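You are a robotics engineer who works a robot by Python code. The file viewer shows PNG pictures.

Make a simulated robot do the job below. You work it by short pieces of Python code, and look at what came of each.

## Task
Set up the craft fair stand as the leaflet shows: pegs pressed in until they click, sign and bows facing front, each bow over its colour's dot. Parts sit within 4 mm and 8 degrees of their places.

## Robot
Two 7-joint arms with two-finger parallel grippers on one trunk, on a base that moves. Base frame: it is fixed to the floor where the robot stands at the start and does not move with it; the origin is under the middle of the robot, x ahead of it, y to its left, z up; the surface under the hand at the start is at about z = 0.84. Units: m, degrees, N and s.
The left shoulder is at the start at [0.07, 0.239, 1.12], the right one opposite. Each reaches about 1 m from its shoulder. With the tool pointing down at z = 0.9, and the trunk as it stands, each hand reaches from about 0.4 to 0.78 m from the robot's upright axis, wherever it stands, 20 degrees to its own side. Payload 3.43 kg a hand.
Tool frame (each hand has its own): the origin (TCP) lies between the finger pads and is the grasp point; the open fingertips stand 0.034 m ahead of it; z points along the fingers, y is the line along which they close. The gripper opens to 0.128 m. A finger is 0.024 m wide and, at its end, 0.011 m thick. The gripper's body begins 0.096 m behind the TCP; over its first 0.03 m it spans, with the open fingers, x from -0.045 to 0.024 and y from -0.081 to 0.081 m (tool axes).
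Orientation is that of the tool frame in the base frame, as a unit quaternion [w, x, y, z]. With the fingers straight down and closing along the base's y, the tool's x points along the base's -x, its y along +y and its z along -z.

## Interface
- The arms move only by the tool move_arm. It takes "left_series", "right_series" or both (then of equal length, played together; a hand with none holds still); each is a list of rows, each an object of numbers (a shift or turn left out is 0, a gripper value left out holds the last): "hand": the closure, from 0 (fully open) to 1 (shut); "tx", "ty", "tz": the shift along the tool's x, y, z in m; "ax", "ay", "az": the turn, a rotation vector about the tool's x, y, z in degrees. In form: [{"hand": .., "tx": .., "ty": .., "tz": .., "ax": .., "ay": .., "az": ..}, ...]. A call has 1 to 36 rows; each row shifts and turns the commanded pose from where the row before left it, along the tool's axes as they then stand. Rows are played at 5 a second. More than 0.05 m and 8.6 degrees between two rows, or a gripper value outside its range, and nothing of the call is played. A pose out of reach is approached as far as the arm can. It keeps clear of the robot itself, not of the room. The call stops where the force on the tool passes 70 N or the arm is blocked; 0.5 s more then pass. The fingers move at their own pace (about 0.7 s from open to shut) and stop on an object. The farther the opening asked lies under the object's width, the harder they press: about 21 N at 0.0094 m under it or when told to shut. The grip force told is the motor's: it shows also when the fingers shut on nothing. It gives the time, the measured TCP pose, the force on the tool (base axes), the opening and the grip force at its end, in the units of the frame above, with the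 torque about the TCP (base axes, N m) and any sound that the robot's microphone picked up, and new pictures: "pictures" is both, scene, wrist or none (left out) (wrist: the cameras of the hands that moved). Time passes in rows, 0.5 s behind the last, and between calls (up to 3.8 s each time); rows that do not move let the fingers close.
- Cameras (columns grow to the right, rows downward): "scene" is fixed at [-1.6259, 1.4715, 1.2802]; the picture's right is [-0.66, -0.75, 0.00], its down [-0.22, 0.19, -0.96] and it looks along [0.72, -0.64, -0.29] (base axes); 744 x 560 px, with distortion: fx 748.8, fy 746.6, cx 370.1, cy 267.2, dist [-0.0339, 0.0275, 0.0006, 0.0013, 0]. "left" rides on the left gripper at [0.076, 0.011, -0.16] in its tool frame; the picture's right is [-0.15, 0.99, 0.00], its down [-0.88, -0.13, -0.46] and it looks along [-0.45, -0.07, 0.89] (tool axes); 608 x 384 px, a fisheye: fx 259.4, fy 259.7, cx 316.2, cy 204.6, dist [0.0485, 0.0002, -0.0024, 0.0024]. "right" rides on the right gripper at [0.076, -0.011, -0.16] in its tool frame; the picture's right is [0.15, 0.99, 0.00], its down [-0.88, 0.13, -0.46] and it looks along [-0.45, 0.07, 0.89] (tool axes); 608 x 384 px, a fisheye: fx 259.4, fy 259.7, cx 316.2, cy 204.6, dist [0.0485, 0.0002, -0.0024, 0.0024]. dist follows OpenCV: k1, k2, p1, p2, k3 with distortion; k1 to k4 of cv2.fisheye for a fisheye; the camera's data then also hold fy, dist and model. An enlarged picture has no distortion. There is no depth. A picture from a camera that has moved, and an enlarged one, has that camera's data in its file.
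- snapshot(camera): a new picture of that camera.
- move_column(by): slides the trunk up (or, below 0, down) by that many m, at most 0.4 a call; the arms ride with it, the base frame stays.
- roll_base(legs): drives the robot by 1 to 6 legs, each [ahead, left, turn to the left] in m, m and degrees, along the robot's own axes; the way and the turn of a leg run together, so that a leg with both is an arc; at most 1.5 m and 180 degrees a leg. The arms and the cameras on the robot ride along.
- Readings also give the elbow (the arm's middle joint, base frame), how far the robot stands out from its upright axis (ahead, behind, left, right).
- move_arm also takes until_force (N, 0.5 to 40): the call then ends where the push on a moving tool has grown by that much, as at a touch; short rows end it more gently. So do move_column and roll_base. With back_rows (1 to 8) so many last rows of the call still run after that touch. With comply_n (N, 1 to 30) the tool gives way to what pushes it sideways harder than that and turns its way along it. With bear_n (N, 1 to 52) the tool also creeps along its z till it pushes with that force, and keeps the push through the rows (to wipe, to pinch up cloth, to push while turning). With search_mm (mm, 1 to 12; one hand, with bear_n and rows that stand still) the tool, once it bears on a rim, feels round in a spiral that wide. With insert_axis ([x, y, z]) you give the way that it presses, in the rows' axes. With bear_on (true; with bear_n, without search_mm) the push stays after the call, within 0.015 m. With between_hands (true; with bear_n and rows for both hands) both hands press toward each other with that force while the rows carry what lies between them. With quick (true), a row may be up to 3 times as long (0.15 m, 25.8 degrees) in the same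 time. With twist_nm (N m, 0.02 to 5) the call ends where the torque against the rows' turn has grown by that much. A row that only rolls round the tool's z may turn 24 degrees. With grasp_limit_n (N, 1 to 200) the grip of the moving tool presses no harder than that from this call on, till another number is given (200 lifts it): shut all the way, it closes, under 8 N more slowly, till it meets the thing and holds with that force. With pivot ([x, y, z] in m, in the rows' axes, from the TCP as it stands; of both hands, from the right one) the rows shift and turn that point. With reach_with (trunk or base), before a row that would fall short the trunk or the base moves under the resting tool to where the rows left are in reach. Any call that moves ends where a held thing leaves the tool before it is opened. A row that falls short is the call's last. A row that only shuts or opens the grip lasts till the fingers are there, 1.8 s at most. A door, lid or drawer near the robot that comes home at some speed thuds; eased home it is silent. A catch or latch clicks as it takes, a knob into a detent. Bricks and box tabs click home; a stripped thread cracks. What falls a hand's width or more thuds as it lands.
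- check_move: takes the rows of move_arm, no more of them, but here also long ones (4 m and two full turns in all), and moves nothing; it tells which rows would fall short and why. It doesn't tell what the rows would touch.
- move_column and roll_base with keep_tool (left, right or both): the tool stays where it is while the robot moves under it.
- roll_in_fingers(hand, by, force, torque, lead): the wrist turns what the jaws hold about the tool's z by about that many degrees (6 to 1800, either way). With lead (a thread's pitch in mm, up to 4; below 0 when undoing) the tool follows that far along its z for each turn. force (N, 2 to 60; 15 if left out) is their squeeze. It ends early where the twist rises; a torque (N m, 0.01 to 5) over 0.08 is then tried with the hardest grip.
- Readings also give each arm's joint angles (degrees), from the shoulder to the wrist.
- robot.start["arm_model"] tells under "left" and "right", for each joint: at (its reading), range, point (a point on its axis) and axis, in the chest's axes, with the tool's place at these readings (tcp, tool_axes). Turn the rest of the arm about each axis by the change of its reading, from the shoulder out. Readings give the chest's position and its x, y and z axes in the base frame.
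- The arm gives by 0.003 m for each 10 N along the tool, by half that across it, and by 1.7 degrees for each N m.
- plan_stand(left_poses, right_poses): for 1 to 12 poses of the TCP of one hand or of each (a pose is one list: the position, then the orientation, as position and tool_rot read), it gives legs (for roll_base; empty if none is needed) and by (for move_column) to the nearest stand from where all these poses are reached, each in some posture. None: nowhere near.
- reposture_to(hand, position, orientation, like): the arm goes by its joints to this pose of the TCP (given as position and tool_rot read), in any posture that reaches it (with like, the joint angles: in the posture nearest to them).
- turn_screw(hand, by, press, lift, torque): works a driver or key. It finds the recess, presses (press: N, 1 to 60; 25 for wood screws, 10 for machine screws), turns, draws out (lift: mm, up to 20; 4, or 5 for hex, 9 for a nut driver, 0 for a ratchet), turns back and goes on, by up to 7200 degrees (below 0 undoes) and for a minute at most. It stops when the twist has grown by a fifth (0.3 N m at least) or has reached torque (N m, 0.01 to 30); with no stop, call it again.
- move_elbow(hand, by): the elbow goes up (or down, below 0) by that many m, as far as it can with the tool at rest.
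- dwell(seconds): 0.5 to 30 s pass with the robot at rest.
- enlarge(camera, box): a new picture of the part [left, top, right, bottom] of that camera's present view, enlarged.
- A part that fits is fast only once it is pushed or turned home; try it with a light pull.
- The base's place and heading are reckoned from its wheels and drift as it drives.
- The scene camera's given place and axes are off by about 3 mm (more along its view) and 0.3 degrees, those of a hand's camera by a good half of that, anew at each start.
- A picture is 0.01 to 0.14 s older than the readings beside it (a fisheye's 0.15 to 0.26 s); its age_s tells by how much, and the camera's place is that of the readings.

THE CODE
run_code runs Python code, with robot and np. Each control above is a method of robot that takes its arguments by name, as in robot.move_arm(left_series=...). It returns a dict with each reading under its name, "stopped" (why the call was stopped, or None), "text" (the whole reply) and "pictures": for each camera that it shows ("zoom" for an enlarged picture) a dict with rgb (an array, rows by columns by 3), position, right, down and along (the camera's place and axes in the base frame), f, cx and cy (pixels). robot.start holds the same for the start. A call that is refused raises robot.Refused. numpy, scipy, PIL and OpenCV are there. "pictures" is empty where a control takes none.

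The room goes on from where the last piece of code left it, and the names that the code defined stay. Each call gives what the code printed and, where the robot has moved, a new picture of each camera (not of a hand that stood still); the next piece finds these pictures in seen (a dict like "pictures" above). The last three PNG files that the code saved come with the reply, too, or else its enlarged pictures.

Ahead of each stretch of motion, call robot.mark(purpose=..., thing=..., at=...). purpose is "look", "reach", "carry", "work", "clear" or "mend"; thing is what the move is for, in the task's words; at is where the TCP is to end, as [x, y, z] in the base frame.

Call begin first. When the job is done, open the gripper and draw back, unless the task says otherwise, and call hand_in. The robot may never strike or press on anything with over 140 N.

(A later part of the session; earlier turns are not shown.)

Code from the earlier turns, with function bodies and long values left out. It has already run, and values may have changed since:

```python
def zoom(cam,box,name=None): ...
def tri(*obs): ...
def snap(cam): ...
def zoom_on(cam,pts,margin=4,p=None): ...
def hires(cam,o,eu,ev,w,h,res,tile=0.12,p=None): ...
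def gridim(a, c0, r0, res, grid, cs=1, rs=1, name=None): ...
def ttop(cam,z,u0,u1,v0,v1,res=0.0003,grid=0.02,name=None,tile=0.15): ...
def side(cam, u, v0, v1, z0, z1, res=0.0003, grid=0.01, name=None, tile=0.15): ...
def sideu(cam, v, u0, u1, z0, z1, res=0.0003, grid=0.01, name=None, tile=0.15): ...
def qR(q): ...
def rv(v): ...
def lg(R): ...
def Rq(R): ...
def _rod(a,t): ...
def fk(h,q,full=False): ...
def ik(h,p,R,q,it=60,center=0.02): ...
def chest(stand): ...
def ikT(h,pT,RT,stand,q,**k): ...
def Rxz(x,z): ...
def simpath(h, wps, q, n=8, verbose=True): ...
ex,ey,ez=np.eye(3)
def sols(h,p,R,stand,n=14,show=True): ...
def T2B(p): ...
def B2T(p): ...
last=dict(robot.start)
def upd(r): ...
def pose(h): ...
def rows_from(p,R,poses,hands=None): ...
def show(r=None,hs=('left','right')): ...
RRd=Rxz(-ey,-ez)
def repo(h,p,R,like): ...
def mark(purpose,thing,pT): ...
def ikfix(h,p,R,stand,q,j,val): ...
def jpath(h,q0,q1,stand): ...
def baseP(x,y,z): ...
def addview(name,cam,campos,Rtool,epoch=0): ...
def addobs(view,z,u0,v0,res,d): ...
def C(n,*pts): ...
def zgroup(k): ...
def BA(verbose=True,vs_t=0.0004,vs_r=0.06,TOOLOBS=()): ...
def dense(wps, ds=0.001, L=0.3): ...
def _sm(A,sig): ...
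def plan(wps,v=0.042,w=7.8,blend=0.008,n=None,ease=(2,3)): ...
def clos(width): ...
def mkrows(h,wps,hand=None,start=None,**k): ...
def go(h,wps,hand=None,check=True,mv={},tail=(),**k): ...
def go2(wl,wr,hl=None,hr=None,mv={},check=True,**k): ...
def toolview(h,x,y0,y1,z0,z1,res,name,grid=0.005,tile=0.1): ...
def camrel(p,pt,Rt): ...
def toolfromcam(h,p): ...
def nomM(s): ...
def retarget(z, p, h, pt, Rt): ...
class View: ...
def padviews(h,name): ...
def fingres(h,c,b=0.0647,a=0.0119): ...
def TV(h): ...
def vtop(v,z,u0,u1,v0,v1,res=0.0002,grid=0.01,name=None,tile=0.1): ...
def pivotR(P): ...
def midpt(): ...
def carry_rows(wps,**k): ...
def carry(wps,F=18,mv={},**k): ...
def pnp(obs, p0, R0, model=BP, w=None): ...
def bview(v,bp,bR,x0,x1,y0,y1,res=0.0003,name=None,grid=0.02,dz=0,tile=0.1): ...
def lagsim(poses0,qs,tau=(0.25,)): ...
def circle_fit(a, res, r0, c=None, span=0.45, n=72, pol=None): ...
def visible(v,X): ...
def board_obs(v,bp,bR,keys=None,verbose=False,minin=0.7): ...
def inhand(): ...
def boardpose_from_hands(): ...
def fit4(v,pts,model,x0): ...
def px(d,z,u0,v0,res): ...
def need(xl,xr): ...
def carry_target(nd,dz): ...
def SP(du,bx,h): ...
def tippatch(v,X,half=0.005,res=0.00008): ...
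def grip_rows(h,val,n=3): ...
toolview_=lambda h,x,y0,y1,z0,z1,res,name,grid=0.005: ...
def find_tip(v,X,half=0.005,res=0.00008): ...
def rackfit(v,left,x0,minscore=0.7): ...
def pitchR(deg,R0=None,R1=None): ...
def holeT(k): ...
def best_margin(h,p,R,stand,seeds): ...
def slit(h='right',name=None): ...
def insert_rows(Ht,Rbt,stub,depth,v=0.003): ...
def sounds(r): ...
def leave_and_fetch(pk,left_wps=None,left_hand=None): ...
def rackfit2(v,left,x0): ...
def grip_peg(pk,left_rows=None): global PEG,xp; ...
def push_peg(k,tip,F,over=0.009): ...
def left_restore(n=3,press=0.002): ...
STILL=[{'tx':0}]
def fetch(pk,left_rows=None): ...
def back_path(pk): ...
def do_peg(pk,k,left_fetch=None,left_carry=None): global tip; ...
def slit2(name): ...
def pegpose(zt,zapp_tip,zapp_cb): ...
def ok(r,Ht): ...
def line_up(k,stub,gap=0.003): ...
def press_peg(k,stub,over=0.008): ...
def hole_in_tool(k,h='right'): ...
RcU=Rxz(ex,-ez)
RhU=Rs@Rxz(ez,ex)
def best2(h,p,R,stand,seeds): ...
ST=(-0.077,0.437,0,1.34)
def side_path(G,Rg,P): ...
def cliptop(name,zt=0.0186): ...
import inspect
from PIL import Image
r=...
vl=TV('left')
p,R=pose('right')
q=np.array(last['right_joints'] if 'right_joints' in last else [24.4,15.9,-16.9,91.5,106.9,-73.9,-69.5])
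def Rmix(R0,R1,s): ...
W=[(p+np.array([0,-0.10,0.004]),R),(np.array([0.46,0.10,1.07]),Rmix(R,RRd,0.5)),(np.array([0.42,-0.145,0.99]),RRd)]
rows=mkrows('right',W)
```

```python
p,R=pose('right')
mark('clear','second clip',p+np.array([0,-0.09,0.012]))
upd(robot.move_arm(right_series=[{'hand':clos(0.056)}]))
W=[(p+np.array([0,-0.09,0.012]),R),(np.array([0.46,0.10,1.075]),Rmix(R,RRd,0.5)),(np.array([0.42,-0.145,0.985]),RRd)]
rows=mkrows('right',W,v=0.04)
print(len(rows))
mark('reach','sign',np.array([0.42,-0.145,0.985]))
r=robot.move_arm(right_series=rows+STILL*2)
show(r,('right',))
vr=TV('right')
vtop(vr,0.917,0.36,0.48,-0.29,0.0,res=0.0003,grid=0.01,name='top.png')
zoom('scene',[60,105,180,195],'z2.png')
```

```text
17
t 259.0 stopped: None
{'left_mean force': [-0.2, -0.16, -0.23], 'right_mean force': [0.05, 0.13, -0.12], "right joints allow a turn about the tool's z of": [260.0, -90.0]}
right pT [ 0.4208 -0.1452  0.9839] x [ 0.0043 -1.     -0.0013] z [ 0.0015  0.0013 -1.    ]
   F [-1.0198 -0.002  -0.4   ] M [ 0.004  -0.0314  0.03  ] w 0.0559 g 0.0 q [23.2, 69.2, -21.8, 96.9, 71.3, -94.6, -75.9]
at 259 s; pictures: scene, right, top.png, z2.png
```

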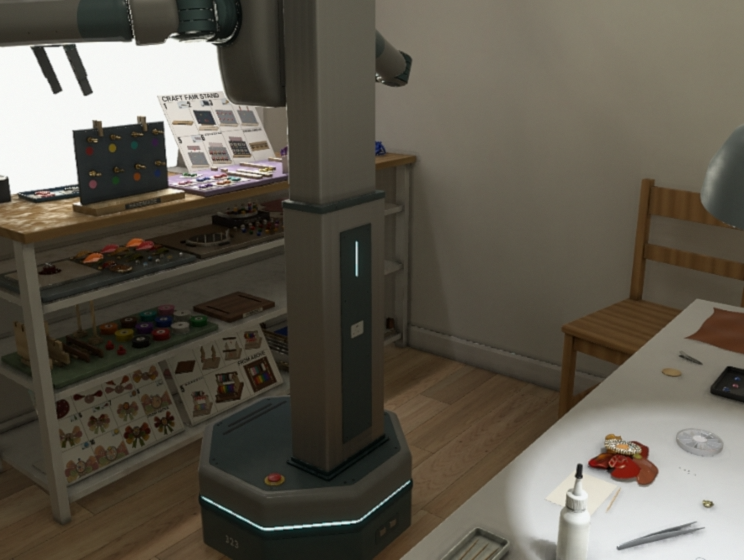

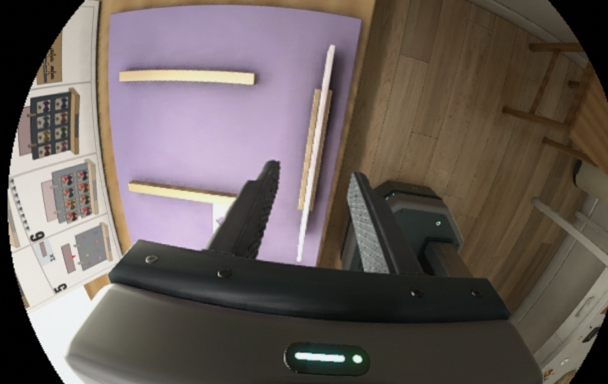

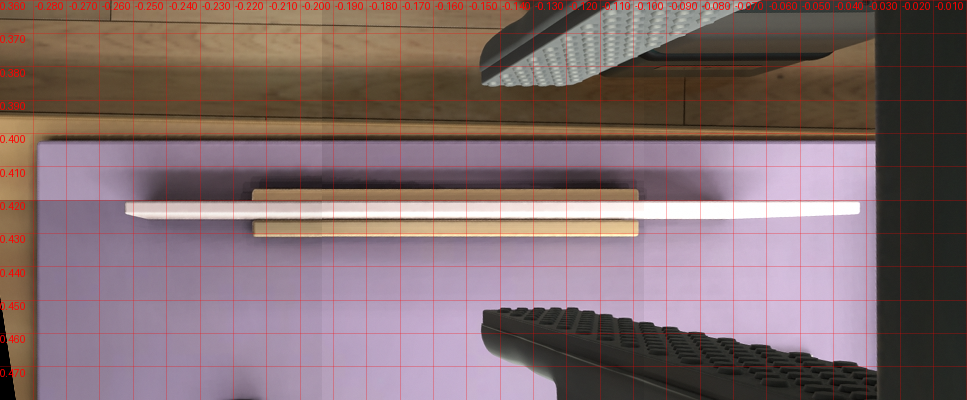

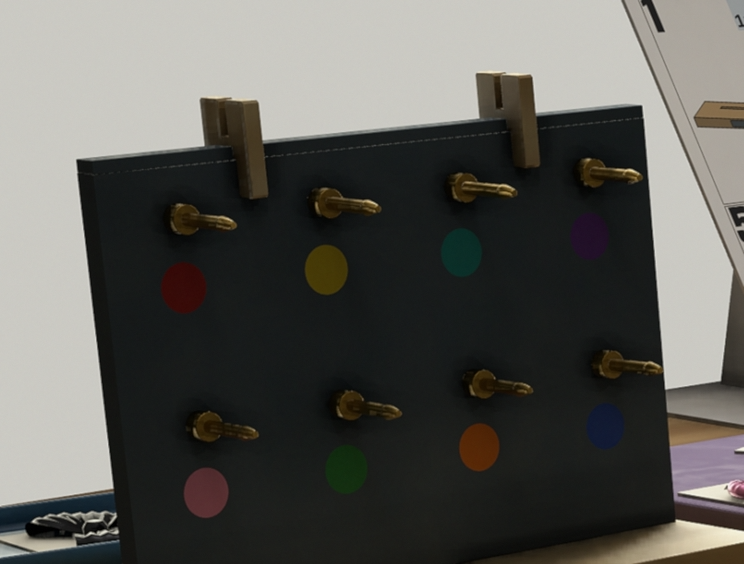

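```python
G=np.array([0.4222,-0.1422,0.919])
mark('reach','sign',G)
rows=mkrows('right',[(G+np.array([0,0,0.03]),RRd),(G,RRd)],hand=lambda s: clos(0.056-0.034*s),v=0.02)
print(len(rows))
r=robot.move_arm(right_series=rows+STILL*2)
show(r,('right',))
vr=TV('right')
vtop(vr,0.917,0.39,0.455,-0.27,-0.05,res=0.0002,grid=0.005,name='top.png')
```

```text
6
t 260.6 stopped: None
{'left_mean force': [-0.21, 0.11, -0.16], 'right_mean force': [-0.54, -1.8, 63.72], "right joints allow a turn about the tool's z of": [270.0, -90.0]}
right pT [ 0.4248 -0.1411  0.9515] x [-0.0057 -1.     -0.0009] z [ 0.02    0.0008 -0.9998]
   F [-0.8605 -1.2568 65.2   ] M [0.2156 0.0592 0.03  ] w 0.0 g 16.6 q [22.0, 66.6, -23.1, 93.6, 68.5, -90.8, -77.2]
at 261 s; pictures: scene, right, left, top.png
```

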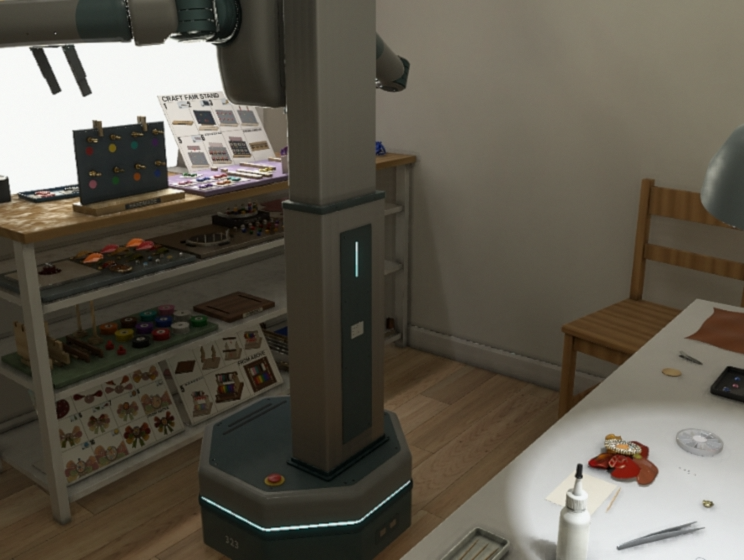

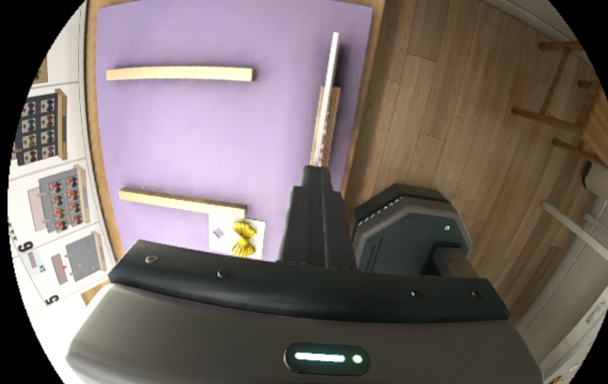

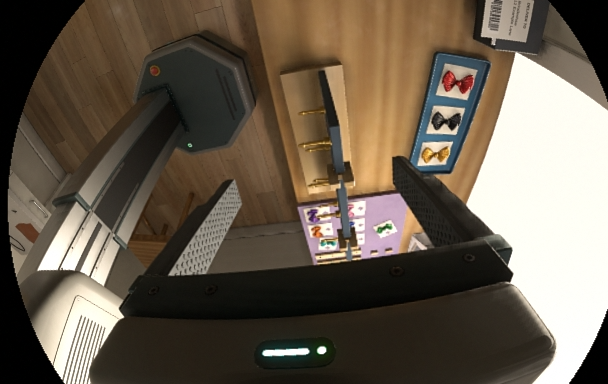

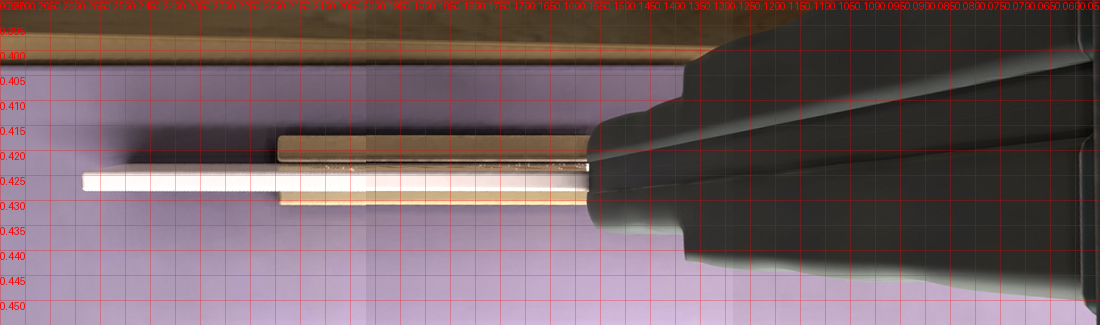

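```python
mark('mend','lift the shut fingers off the sign',G+np.array([0,0,0.042]))
r=robot.move_arm(right_series=[{'tz':-0.018},{'tz':-0.016},{'tz':-0.008},{'hand':clos(0.03)}]+STILL*2)
show(r); print(sounds(r))
vr=TV('right')
vtop(vr,0.917,0.39,0.455,-0.27,-0.02,res=0.00025,grid=0.005,name='top.png')
```

```text
t 262.1 stopped: None
{'left_mean force': [0.33, -0.08, 0.12], 'right_mean force': [0.1, -0.35, 0.15], "right joints allow a turn about the tool's z of": [260.0, -100.0]}
left pT [0.4748 0.6792 1.1889] x [ 0.0004  0.9407 -0.3392] z [ 0.0032 -0.3392 -0.9407]
   F [-0.136  -0.6867 -0.5   ] M [ 0.0216  0.0059 -0.01  ] w 0.1281 g 0.0 q [82.8, 54.2, -68.3, 110.6, 102.3, -89.5, -33.0]
right pT [ 0.4218 -0.1419  0.9627] x [-0.0057 -1.     -0.0041] z [ 0.0018  0.0041 -1.    ]
   F [-0.372  -0.3341  0.    ] M [ 0.0019  0.0098 -0.01  ] w 0.0298 g 0.0 q [22.3, 68.1, -22.9, 96.0, 70.1, -92.7, -75.5]
[]
at 262 s; pictures: scene, right, left, top.png
```

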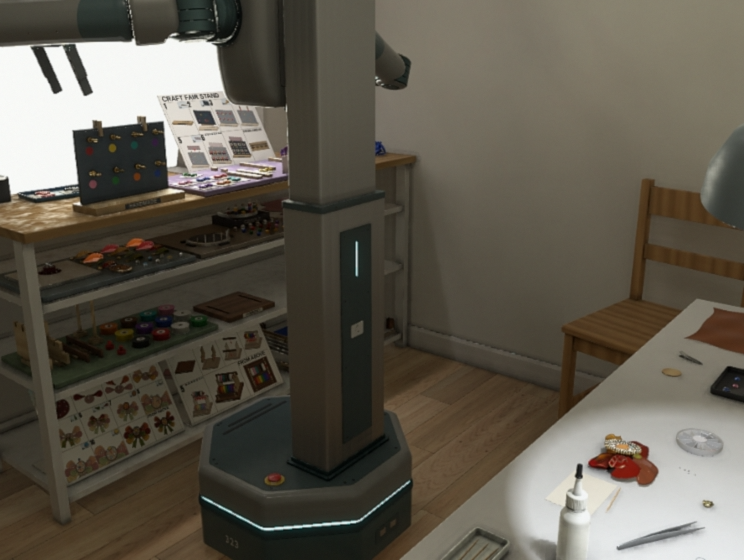

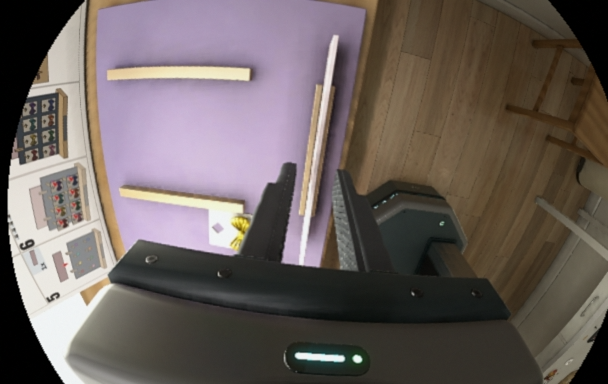

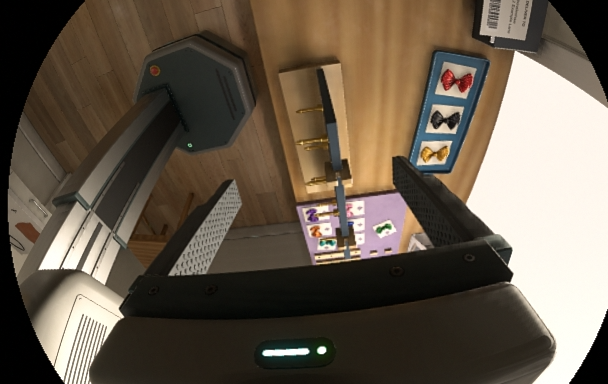

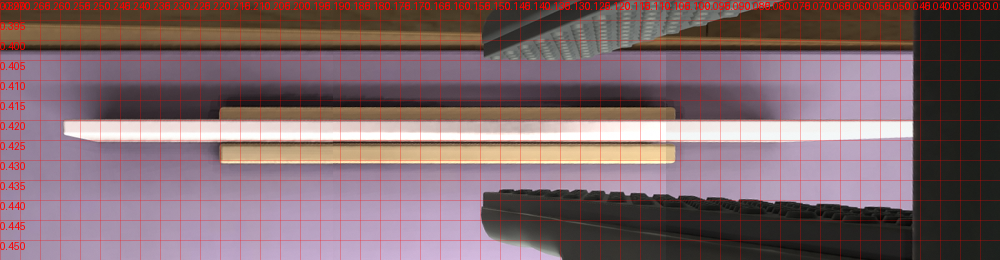

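```python
mark('reach','sign',G)
r=robot.move_arm(right_series=[{'tz':0.008,'tx':0.0005,'ty':-0.0005},{'tz':0.012,'tx':0.0005},{'tz':0.012},{'tz':0.01}]+STILL,until_force=6)
show(r,('right',))
if r['stopped'] is None:
    r=robot.move_arm(right_series=[{'hand':1.0}]+STILL*2)
    show(r,('right',))
vr=View('right')
a=vr.rect(np.array([0.125,-0.02,0.002]),-ex,ey,0.2,0.04,0.0002)
Image.fromarray(np.uint8(a)).save('top.png')
vr=TV('right')
vtop(vr,0.917,0.39,0.455,-0.27,-0.05,res=0.0002,grid=0.005,name='top.png')
```

```text
t 264.4 stopped: None
{"right joints allow a turn about the tool's z of": [270.0, -90.0]}
right pT [ 0.4227 -0.1417  0.9174] x [-0.0057 -1.     -0.0041] z [ 0.0018  0.0041 -1.    ]
   F [ 0.1379 -0.3331  0.4   ] M [0.0216 0.0059 0.    ] w 0.0298 g 0.1 q [20.2, 65.8, -24.4, 93.0, 67.4, -88.7, -77.1]
t 265.4 stopped: None
{'left_mean force': [-0.19, -0.18, -0.17], 'right_mean force': [-0.16, 0.06, -0.01], "right joints allow a turn about the tool's z of": [270.0, -90.0]}
right pT [ 0.4232 -0.1416  0.9171] x [-0.0029 -1.     -0.0044] z [-0.001   0.0044 -1.    ]
   F [-0.1952 -0.4711  0.2   ] M [0.0156 0.0275 0.04  ] w 0.0031 g 21.0 q [20.3, 65.7, -24.5, 92.8, 67.4, -88.8, -77.2]
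at 265 s; pictures: scene, right, top.png
```

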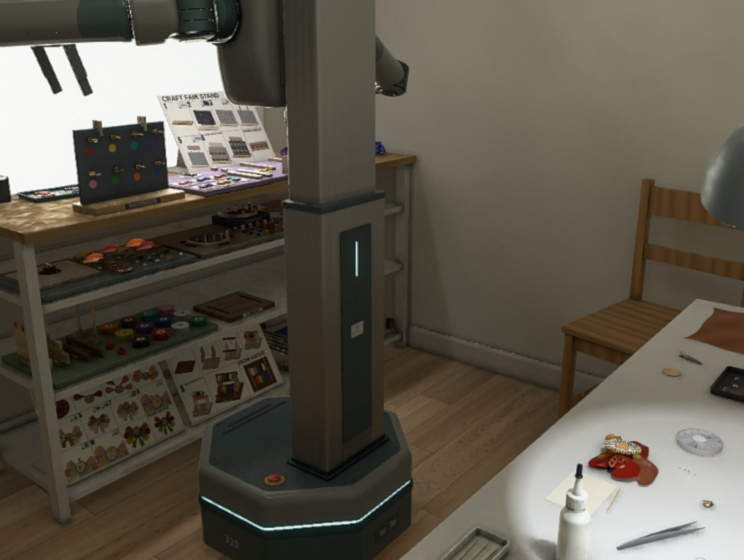

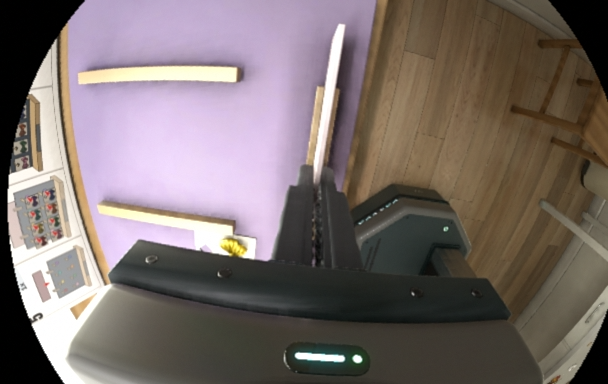

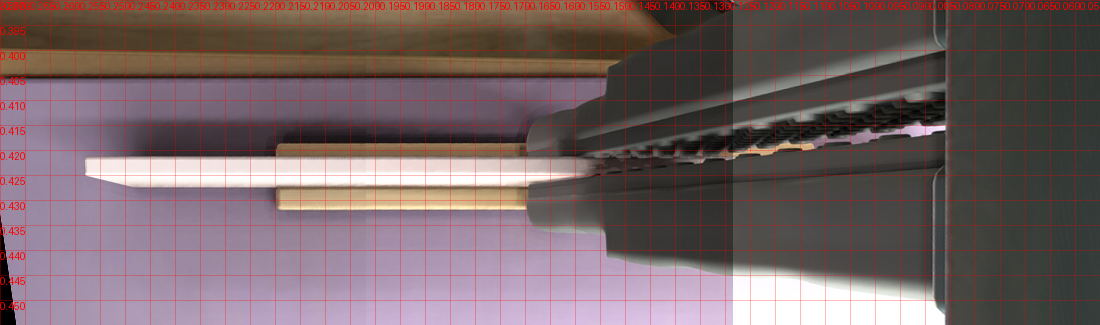

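```python
p,R=pose('right')
Rg_sign=R.copy()
Rsg=rv(ez*np.radians(0.9))@R
print(Rsg)
H=np.array([0.5032,0.519,1.151])
W=[(p+np.array([0,0,0.05]),R),(np.array([0.45,0.10,1.13]),R),(np.array([0.485,0.33,1.175]),Rsg),(H+np.array([0,-0.01,0.02]),Rsg),(H,Rsg)]
rows=mkrows('right',W,v=0.036,ease=(3,4))
print(len(rows)); c=robot.check_move(right_series=rows); print(c['text'])
assert c['text'].startswith('every row')
mark('carry','sign to the clips',H)
r=robot.move_arm(right_series=rows+STILL*3)
show(r)
vr=TV('right')
vtop(vr,1.081,0.475,0.535,0.37,0.53,res=0.00015,grid=0.005,name='top.png')
vl=TV('left')
vtop(vl,1.081,0.475,0.535,0.50,0.68,res=0.00018,grid=0.005,name='topl.png')
zoom('scene',[70,75,180,157],'z2.png')
```

```text
[[ 0.0128 -0.9999 -0.0011]
 [-0.9999 -0.0128  0.0043]
 [-0.0044  0.001  -1.    ]]
25
every row is in reach
t 271.8 stopped: None
{'left_mean force': [-0.23, -0.07, -0.09], 'right_mean force': [-0.03, 0.06, -0.33], "right joints allow a turn about the tool's z of": [180.0, -160.0]}
left pT [0.4765 0.6807 1.1885] x [ 0.0006  0.9402 -0.3406] z [ 0.0044 -0.3406 -0.9402]
   F [ 0.0204 -0.4118  1.1   ] M [-0.0039 -0.0196  0.02  ] w 0.1281 g 0.1 q [83.2, 54.2, -68.6, 110.9, 102.5, -89.4, -32.7]
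right pT [0.5037 0.5196 1.1491] x [ 0.0127 -0.9999  0.0031] z [ 0.0026 -0.0031 -1.    ]
   F [-0.5886  0.1165 -1.1   ] M [ 0.0079 -0.0118 -0.02  ] w 0.0031 g 21.1 q [90.0, 5.5, -82.3, 87.6, 89.3, -97.6, -8.4]
at 272 s; pictures: scene, right, top.png, topl.png, z2.png
```

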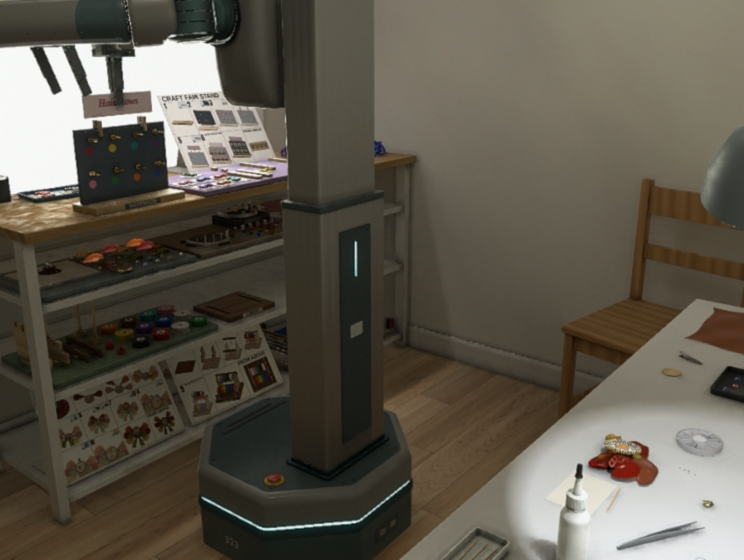

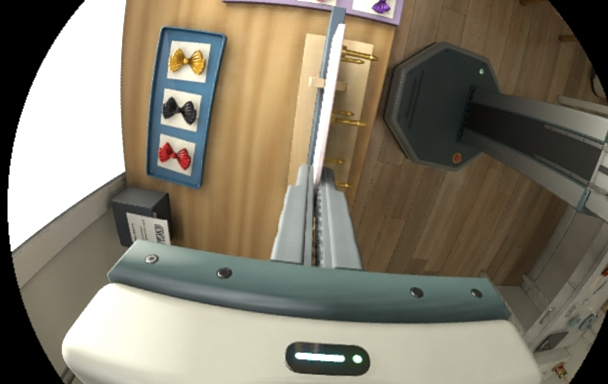

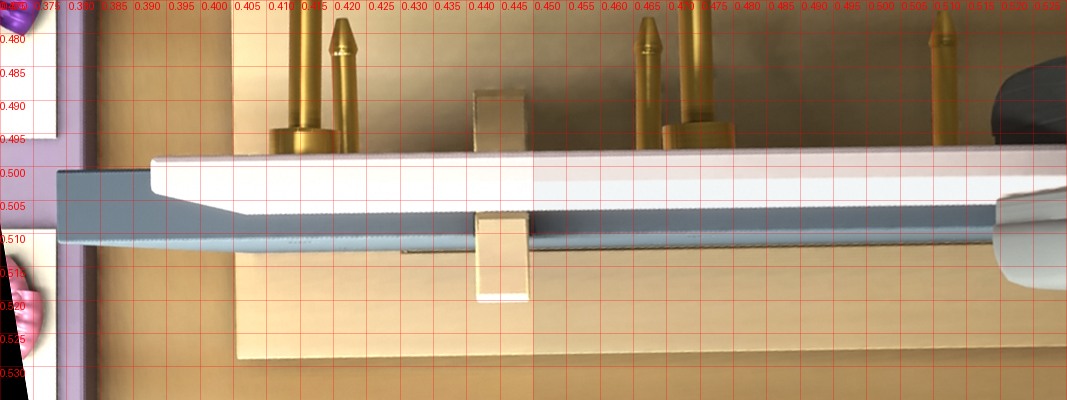

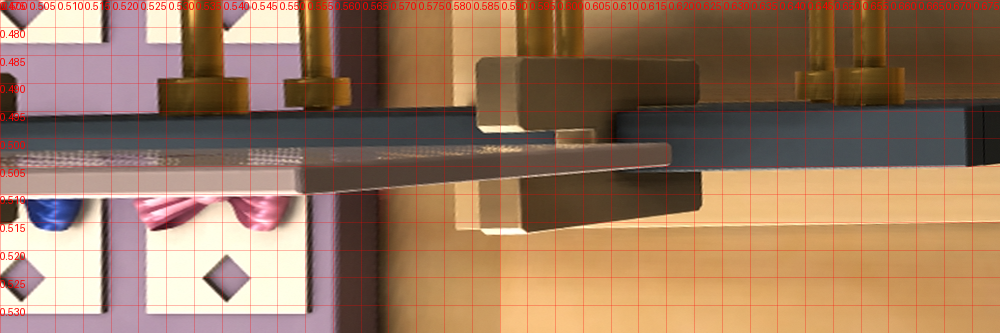

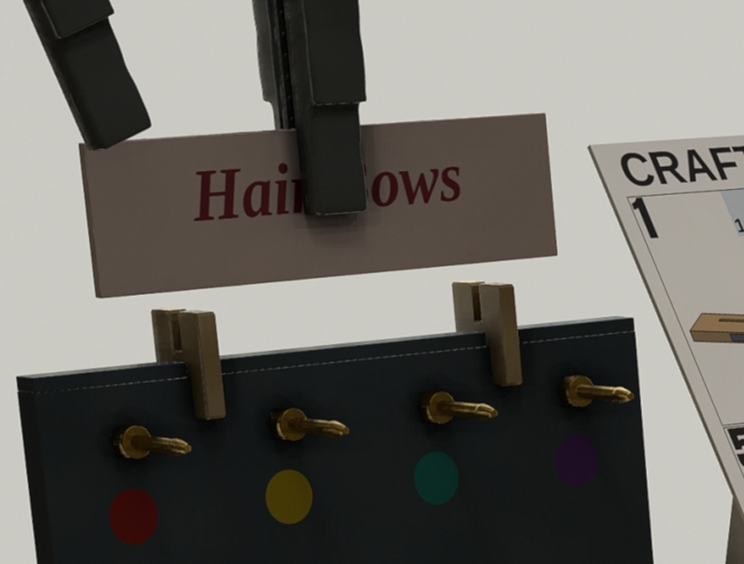

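```python
mark('carry','sign into the clips',np.array([0.5025,0.5196,1.1245]))
r=robot.move_arm(right_series=[{'tz':0.002,'ty':0.0007,'az':-0.15},{'tz':0.002,'ty':0.0006,'az':-0.15},{'tz':0.002}]+STILL*3,until_force=4)
show(r,('right',))
vr=TV('right')
vtop(vr,1.081,0.48,0.525,0.39,0.48,res=0.0001,grid=0.005,name='top.png')
vl=TV('left')
vtop(vl,1.081,0.48,0.525,0.55,0.64,res=0.0001,grid=0.005,name='topl.png')
zoom('scene',[85,100,160,145],'z2.png')
```

```text
t 273.2 stopped: None
{'left_mean force': [-0.29, -0.14, 0.04], 'right_mean force': [0.19, -0.13, -0.76], "right joints allow a turn about the tool's z of": [180.0, -160.0]}
right pT [0.5008 0.5191 1.1438] x [ 0.0127 -0.9999  0.0028] z [-0.0003 -0.0028 -1.    ]
   F [-0.0194 -0.0981  0.2   ] M [0.   0.   0.02] w 0.0031 g 21.1 q [89.5, 5.6, -82.5, 88.0, 88.8, -97.3, -8.2]
at 273 s; pictures: scene, right, top.png, topl.png, z2.png
```

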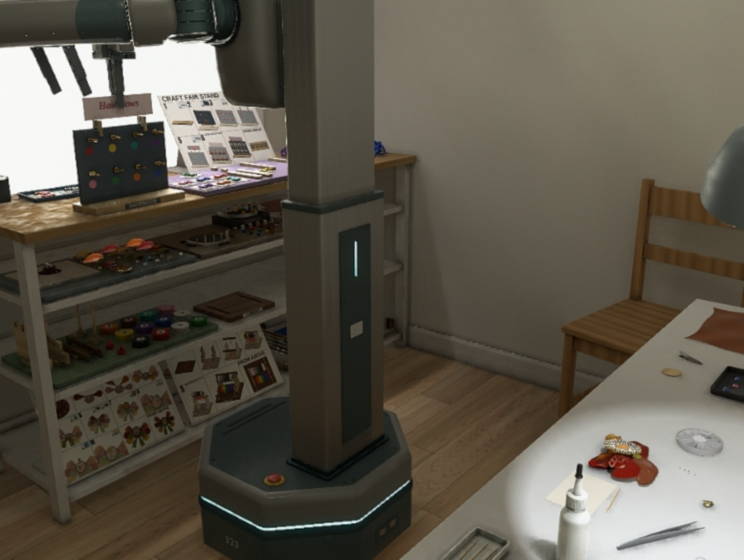

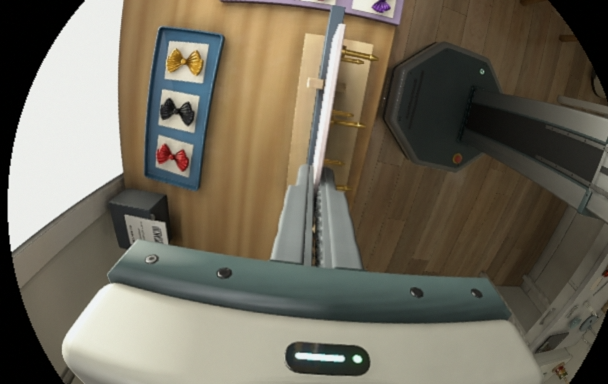

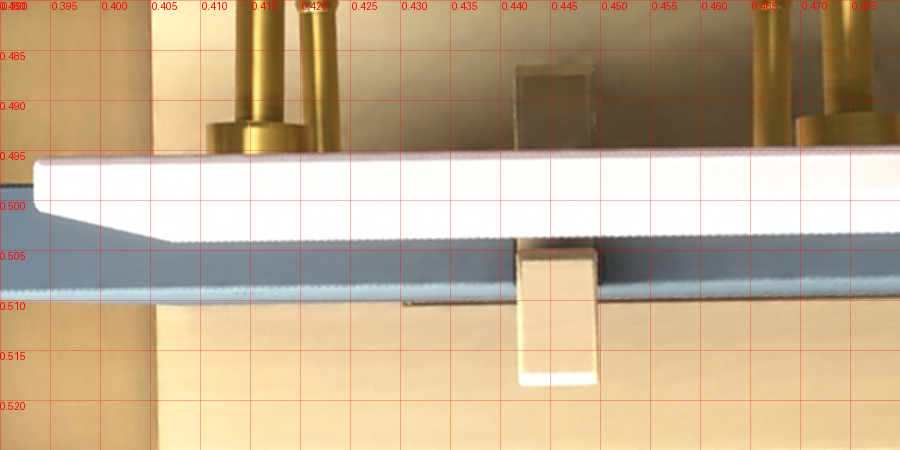

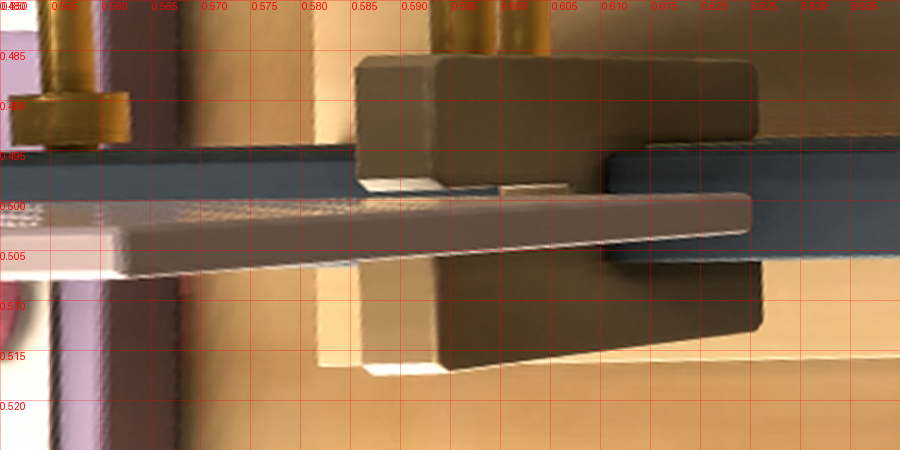

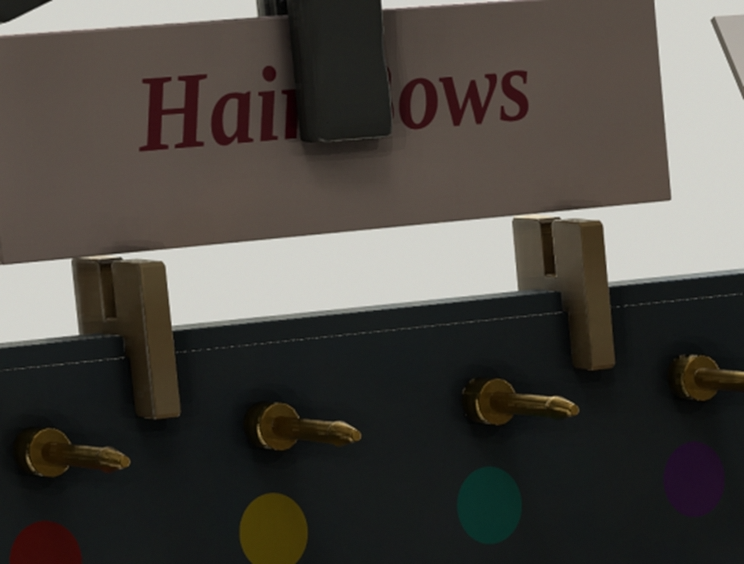

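```python
mark('work','press the sign down into the clips',np.array([0.501,0.519,1.1245]))
r=robot.move_arm(right_series=[{'tz':0.002}]*3+[{'tz':0.003}]*4+[{'tz':0.002}]*3+STILL*2,until_force=7)
show(r,('right',)); print(sounds(r))
vr=TV('right')
vtop(vr,1.081,0.48,0.525,0.39,0.48,res=0.0001,grid=0.005,name='top.png')
vl=TV('left')
vtop(vl,1.081,0.48,0.525,0.55,0.68,res=0.00013,grid=0.005,name='topl.png')
zoom('scene',[75,95,170,150],'z2.png')
```

```text
t 275.8 stopped: stopped in row 10 (right hand): the force on the tool changed by as much as was asked; the commanded pose now lies on the row's line, as far along as the tool got
{"right joints allow a turn about the tool's z of": [180.0, -160.0], 'stopped in row 10 (right hand)': "the force on the tool changed by as much as was asked; the commanded pose now lies on the row's line, as far along as the tool got"}
right pT [0.4994 0.5196 1.1262] x [ 0.0127 -0.9999 -0.001 ] z [ 0.0044  0.001  -1.    ]
   F [ 0.3341 -0.372   0.    ] M [ 0.0177 -0.0137 -0.02  ] w 0.0031 g 21.1 q [87.9, 5.7, -83.2, 88.5, 87.4, -96.2, -8.1]
["stopped in row 10 (right hand): the force on the tool changed by as much as was asked; the commanded pose now lies on the row's line, as far along as the tool got"]
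at 276 s; pictures: scene, right, top.png, topl.png, z2.png
```

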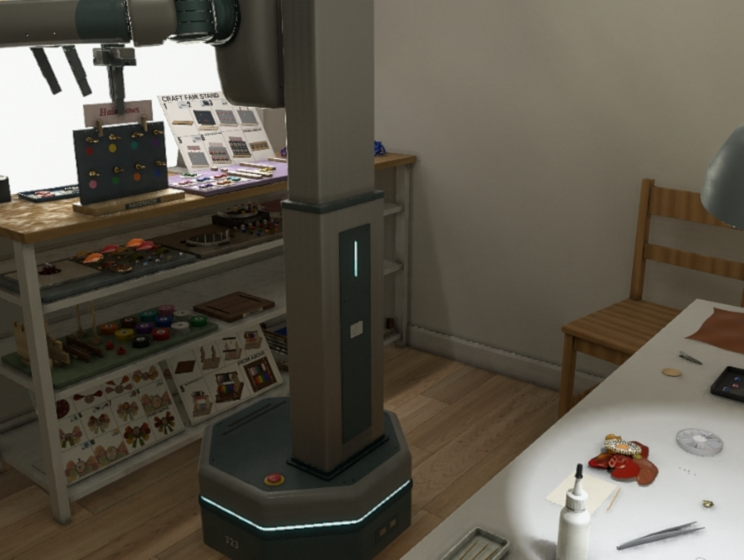

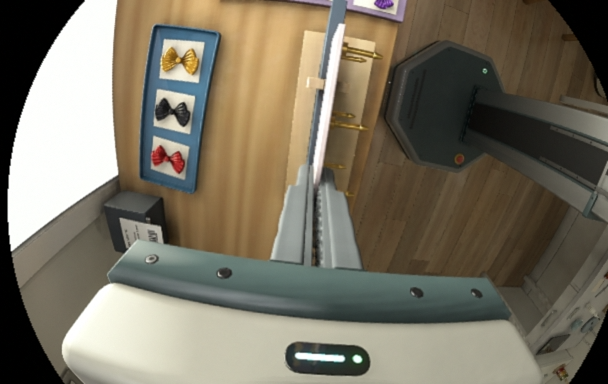

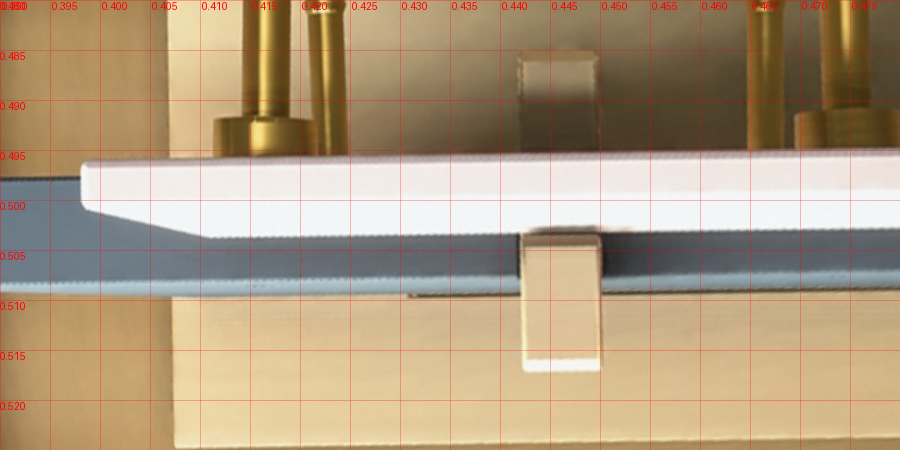

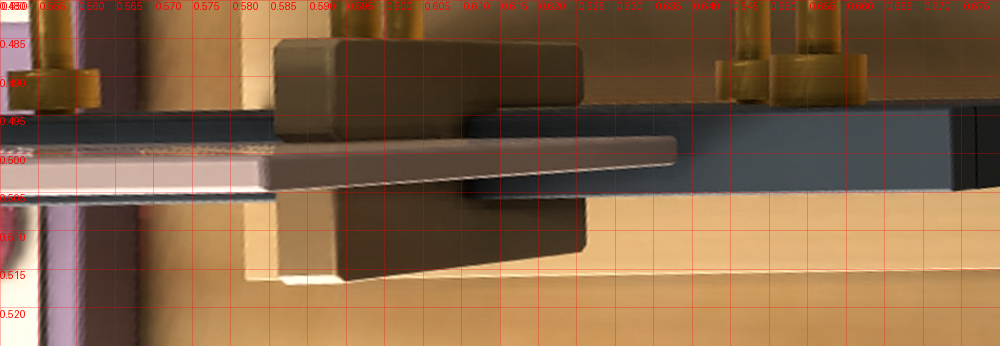

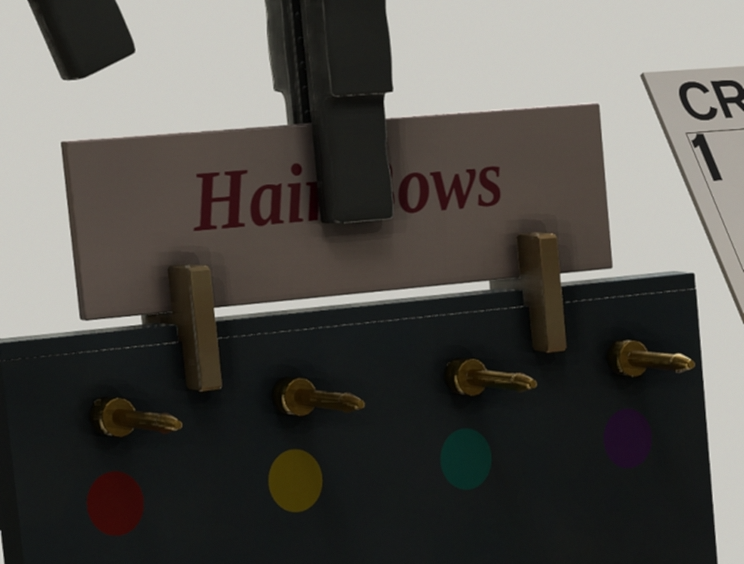

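```python
vr=View('right')
a=vr.rect(np.array([0.06,-0.1,-0.096]),ey,-ex,0.2,0.06,0.0002)
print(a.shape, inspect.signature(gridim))
gridim(a,-0.1,0.06,0.0002,0.01,1,-1,'a.png')
vl=View('left')
a=vl.rect(np.array([0.06,-0.1,-0.096]),ey,-ex,0.2,0.06,0.0002)
gridim(a,-0.1,0.06,0.0002,0.01,1,-1,'b.png')
zoom('scene',[0,0,180,135],'z2.png')
```

```text
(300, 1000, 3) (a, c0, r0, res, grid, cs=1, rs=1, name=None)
at 276 s; pictures: a.png, b.png, z2.png
```

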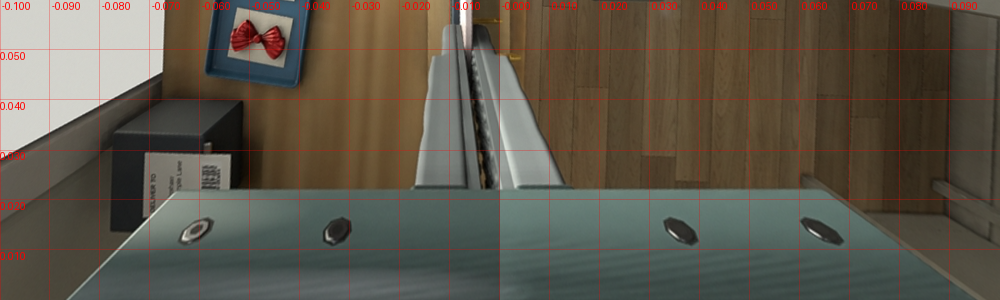

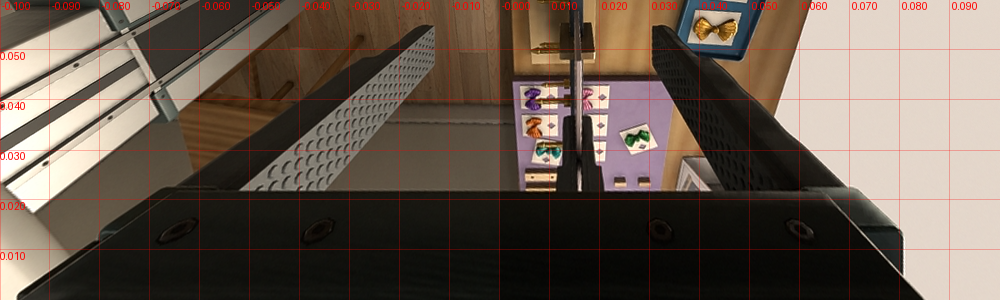

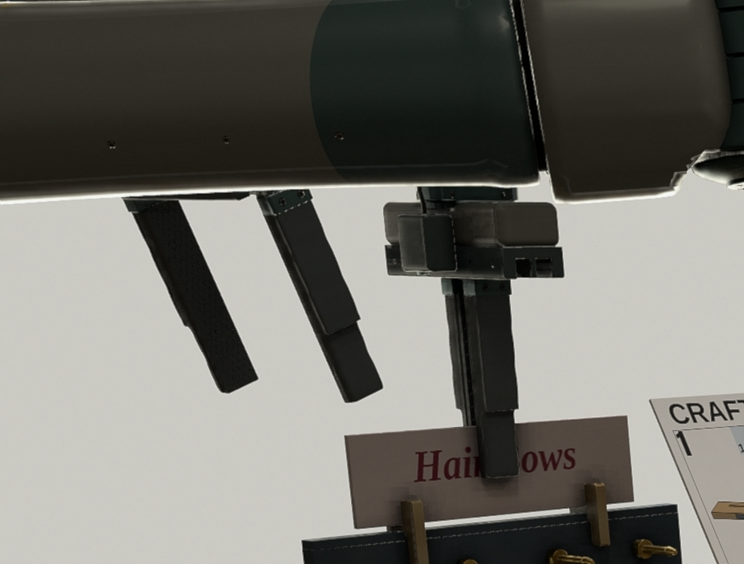

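```python
CARD={'pu':(0.432,0.288,0),'or':(0.432,0.216,0),'pi':(0.527,0.288,0),'bl':(0.527,0.216,0),'re':(0.527,0.144,0),'ye':(0.497,-0.034,-3),'te':(0.457,0.150,-101),'gr':(0.631,0.186,-66)}
def Rpick(yaw): return rv(ez*np.radians(yaw))@RcU
for k in ['re','ye','te','pu','pi','gr','or','bl']: print(k,holeT(k))
p,R=pose('right'); q=np.array(last['right_joint angles'])
u,v,yw=CARD['bl']; Rp=Rpick(yw)
Hh=np.array([u,v,0.936])
W=[(np.array([0.50,0.40,1.165]),R),(np.array([0.52,0.25,1.07]),Rmix(R,Rp,0.7)),(Hh+np.array([0,0,0.03]),Rp),(Hh,Rp)]
hb=holeT('bl')
Pre=np.array([0.405,hb[1],hb[2]-0.03])
W2=[(np.array([u,v,0.8955]),Rp),(np.array([u,v,0.93]),Rp),(np.array([0.45,0.29,0.96]),Rmix(Rp,RhU,0.5)),(Pre+np.array([-0.005,-0.02,0.005]),RhU),(Pre,RhU),(Pre+np.array([0.032,0,0]),RhU)]
simpath('right',[(p,R,ST)]+[(a,b,ST) for a,b in W+W2],q)
rows=mkrows('right',W+W2); print(len(rows))
print(robot.check_move(right_series=rows[:36])['text'])
vl=TV('left')
vtop(vl,0.8595,0.39,0.68,0.09,0.33,res=0.0004,grid=0.01,name='topl.png')
```

```text
re [0.4944 0.6259 1.033 ]
ye [0.4956 0.5539 1.033 ]
te [0.4968 0.4819 1.033 ]
pu [0.498  0.4099 1.033 ]
pi [0.4944 0.6259 0.943 ]
gr [0.4956 0.5539 0.943 ]
or [0.4968 0.4819 0.943 ]
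bl [0.498  0.4099 0.943 ]
   right [101.  20. -96.  99. 100. -87. -13.] err 0.0000 margin 22 elbow [0.4  0.08 1.41]
   right [ 92.  37. -98. 103.  90. -83. -88.] err 0.0000 margin 29 elbow [ 0.35 -0.04  1.35]
   right [  80.   40.  -97.   98.   80.  -78. -120.] err 0.0000 margin 33 elbow [ 0.33 -0.05  1.28]
   right [  76.   39.  -95.   96.   77.  -78. -121.] err 0.0000 margin 37 elbow [ 0.33 -0.05  1.25]
   right [  71.   38.  -94.   93.   74.  -76. -122.] err 0.0000 margin 38 elbow [ 0.33 -0.04  1.22]
   right [  74.   39.  -93.   96.   76.  -78. -121.] err 0.0000 margin 37 elbow [ 0.33 -0.05  1.24]
   right [ 61.  39. -98. 133.  11. -92. -83.] err 0.0000 margin 11 elbow [ 0.3  -0.05  1.16]
   right [ 18.  24. -84. 111. -70. -83. -89.] err 0.0000 margin 11 elbow [0.12 0.05 0.96]
   right [  6.  18. -69. 108. -76. -69. -93.] err 0.0000 margin 34 elbow [0.05 0.09 0.93]
   right [  6.  16. -63. 105. -76. -63. -94.] err 0.0000 margin 36 elbow [0.05 0.1  0.92]
32
every row is in reach
at 276 s; pictures: scene, topl.png
```

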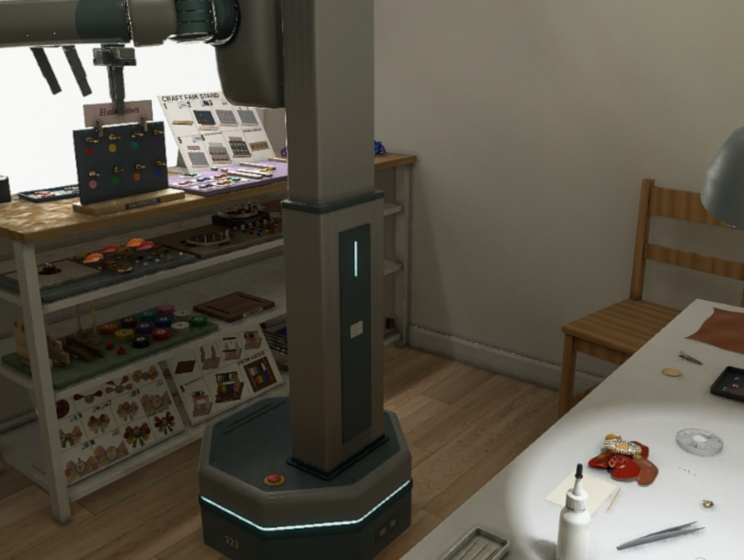

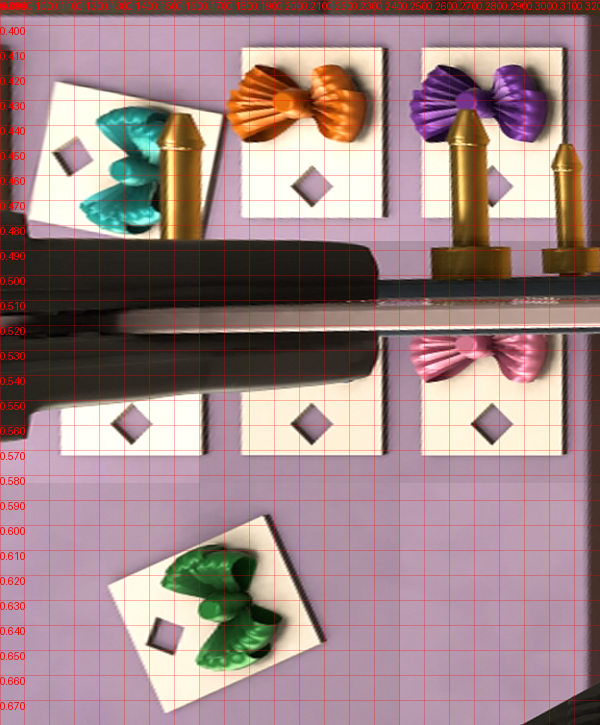

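```python
p,R=pose('right')
mark('clear','sign',np.array([0.50,0.40,1.17]))
upd(robot.move_arm(right_series=[{'hand':clos(0.062)}]))
u,v,yw=0.529,0.2155,0; Rp=Rpick(yw)
Hh=np.array([u,v,0.936])
W=[(np.array([0.50,0.48,1.155]),R),(np.array([0.502,0.38,1.168]),R),(np.array([0.52,0.245,1.08]),Rmix(R,Rp,0.7)),(Hh+np.array([0,0,0.04]),Rp),(Hh,Rp)]
rows=mkrows('right',W,v=0.04); print(len(rows))
c=robot.check_move(right_series=rows); assert c['text'].startswith('every row'),c['text']
mark('reach','blue bow card',Hh)
r=robot.move_arm(right_series=rows+STILL*3)
show(r,('right',))
vr=TV('right')
vtop(vr,0.8595,u-0.045,u+0.06,v-0.055,v+0.055,res=0.00015,grid=0.01,name='top.png')
zoom('scene',[60,90,200,215],'z2.png')
```

```text
19
t 282.0 stopped: None
{'left_mean force': [0.22, 0.13, 0.09], 'right_mean force': [0.06, -0.16, -0.11], "right joints allow a turn about the tool's z of": [310.0, -50.0]}
right pT [0.5333 0.2149 0.9357] x [ 1.      0.0029 -0.0034] z [-0.0034  0.0064 -1.    ]
   F [-0.4312 -0.1185 -0.1   ] M [0.   0.   0.04] w 0.0622 g 0.0 q [72.1, 39.8, -88.4, 96.0, 75.3, -81.4, -122.9]
at 282 s; pictures: scene, right, top.png, z2.png
```

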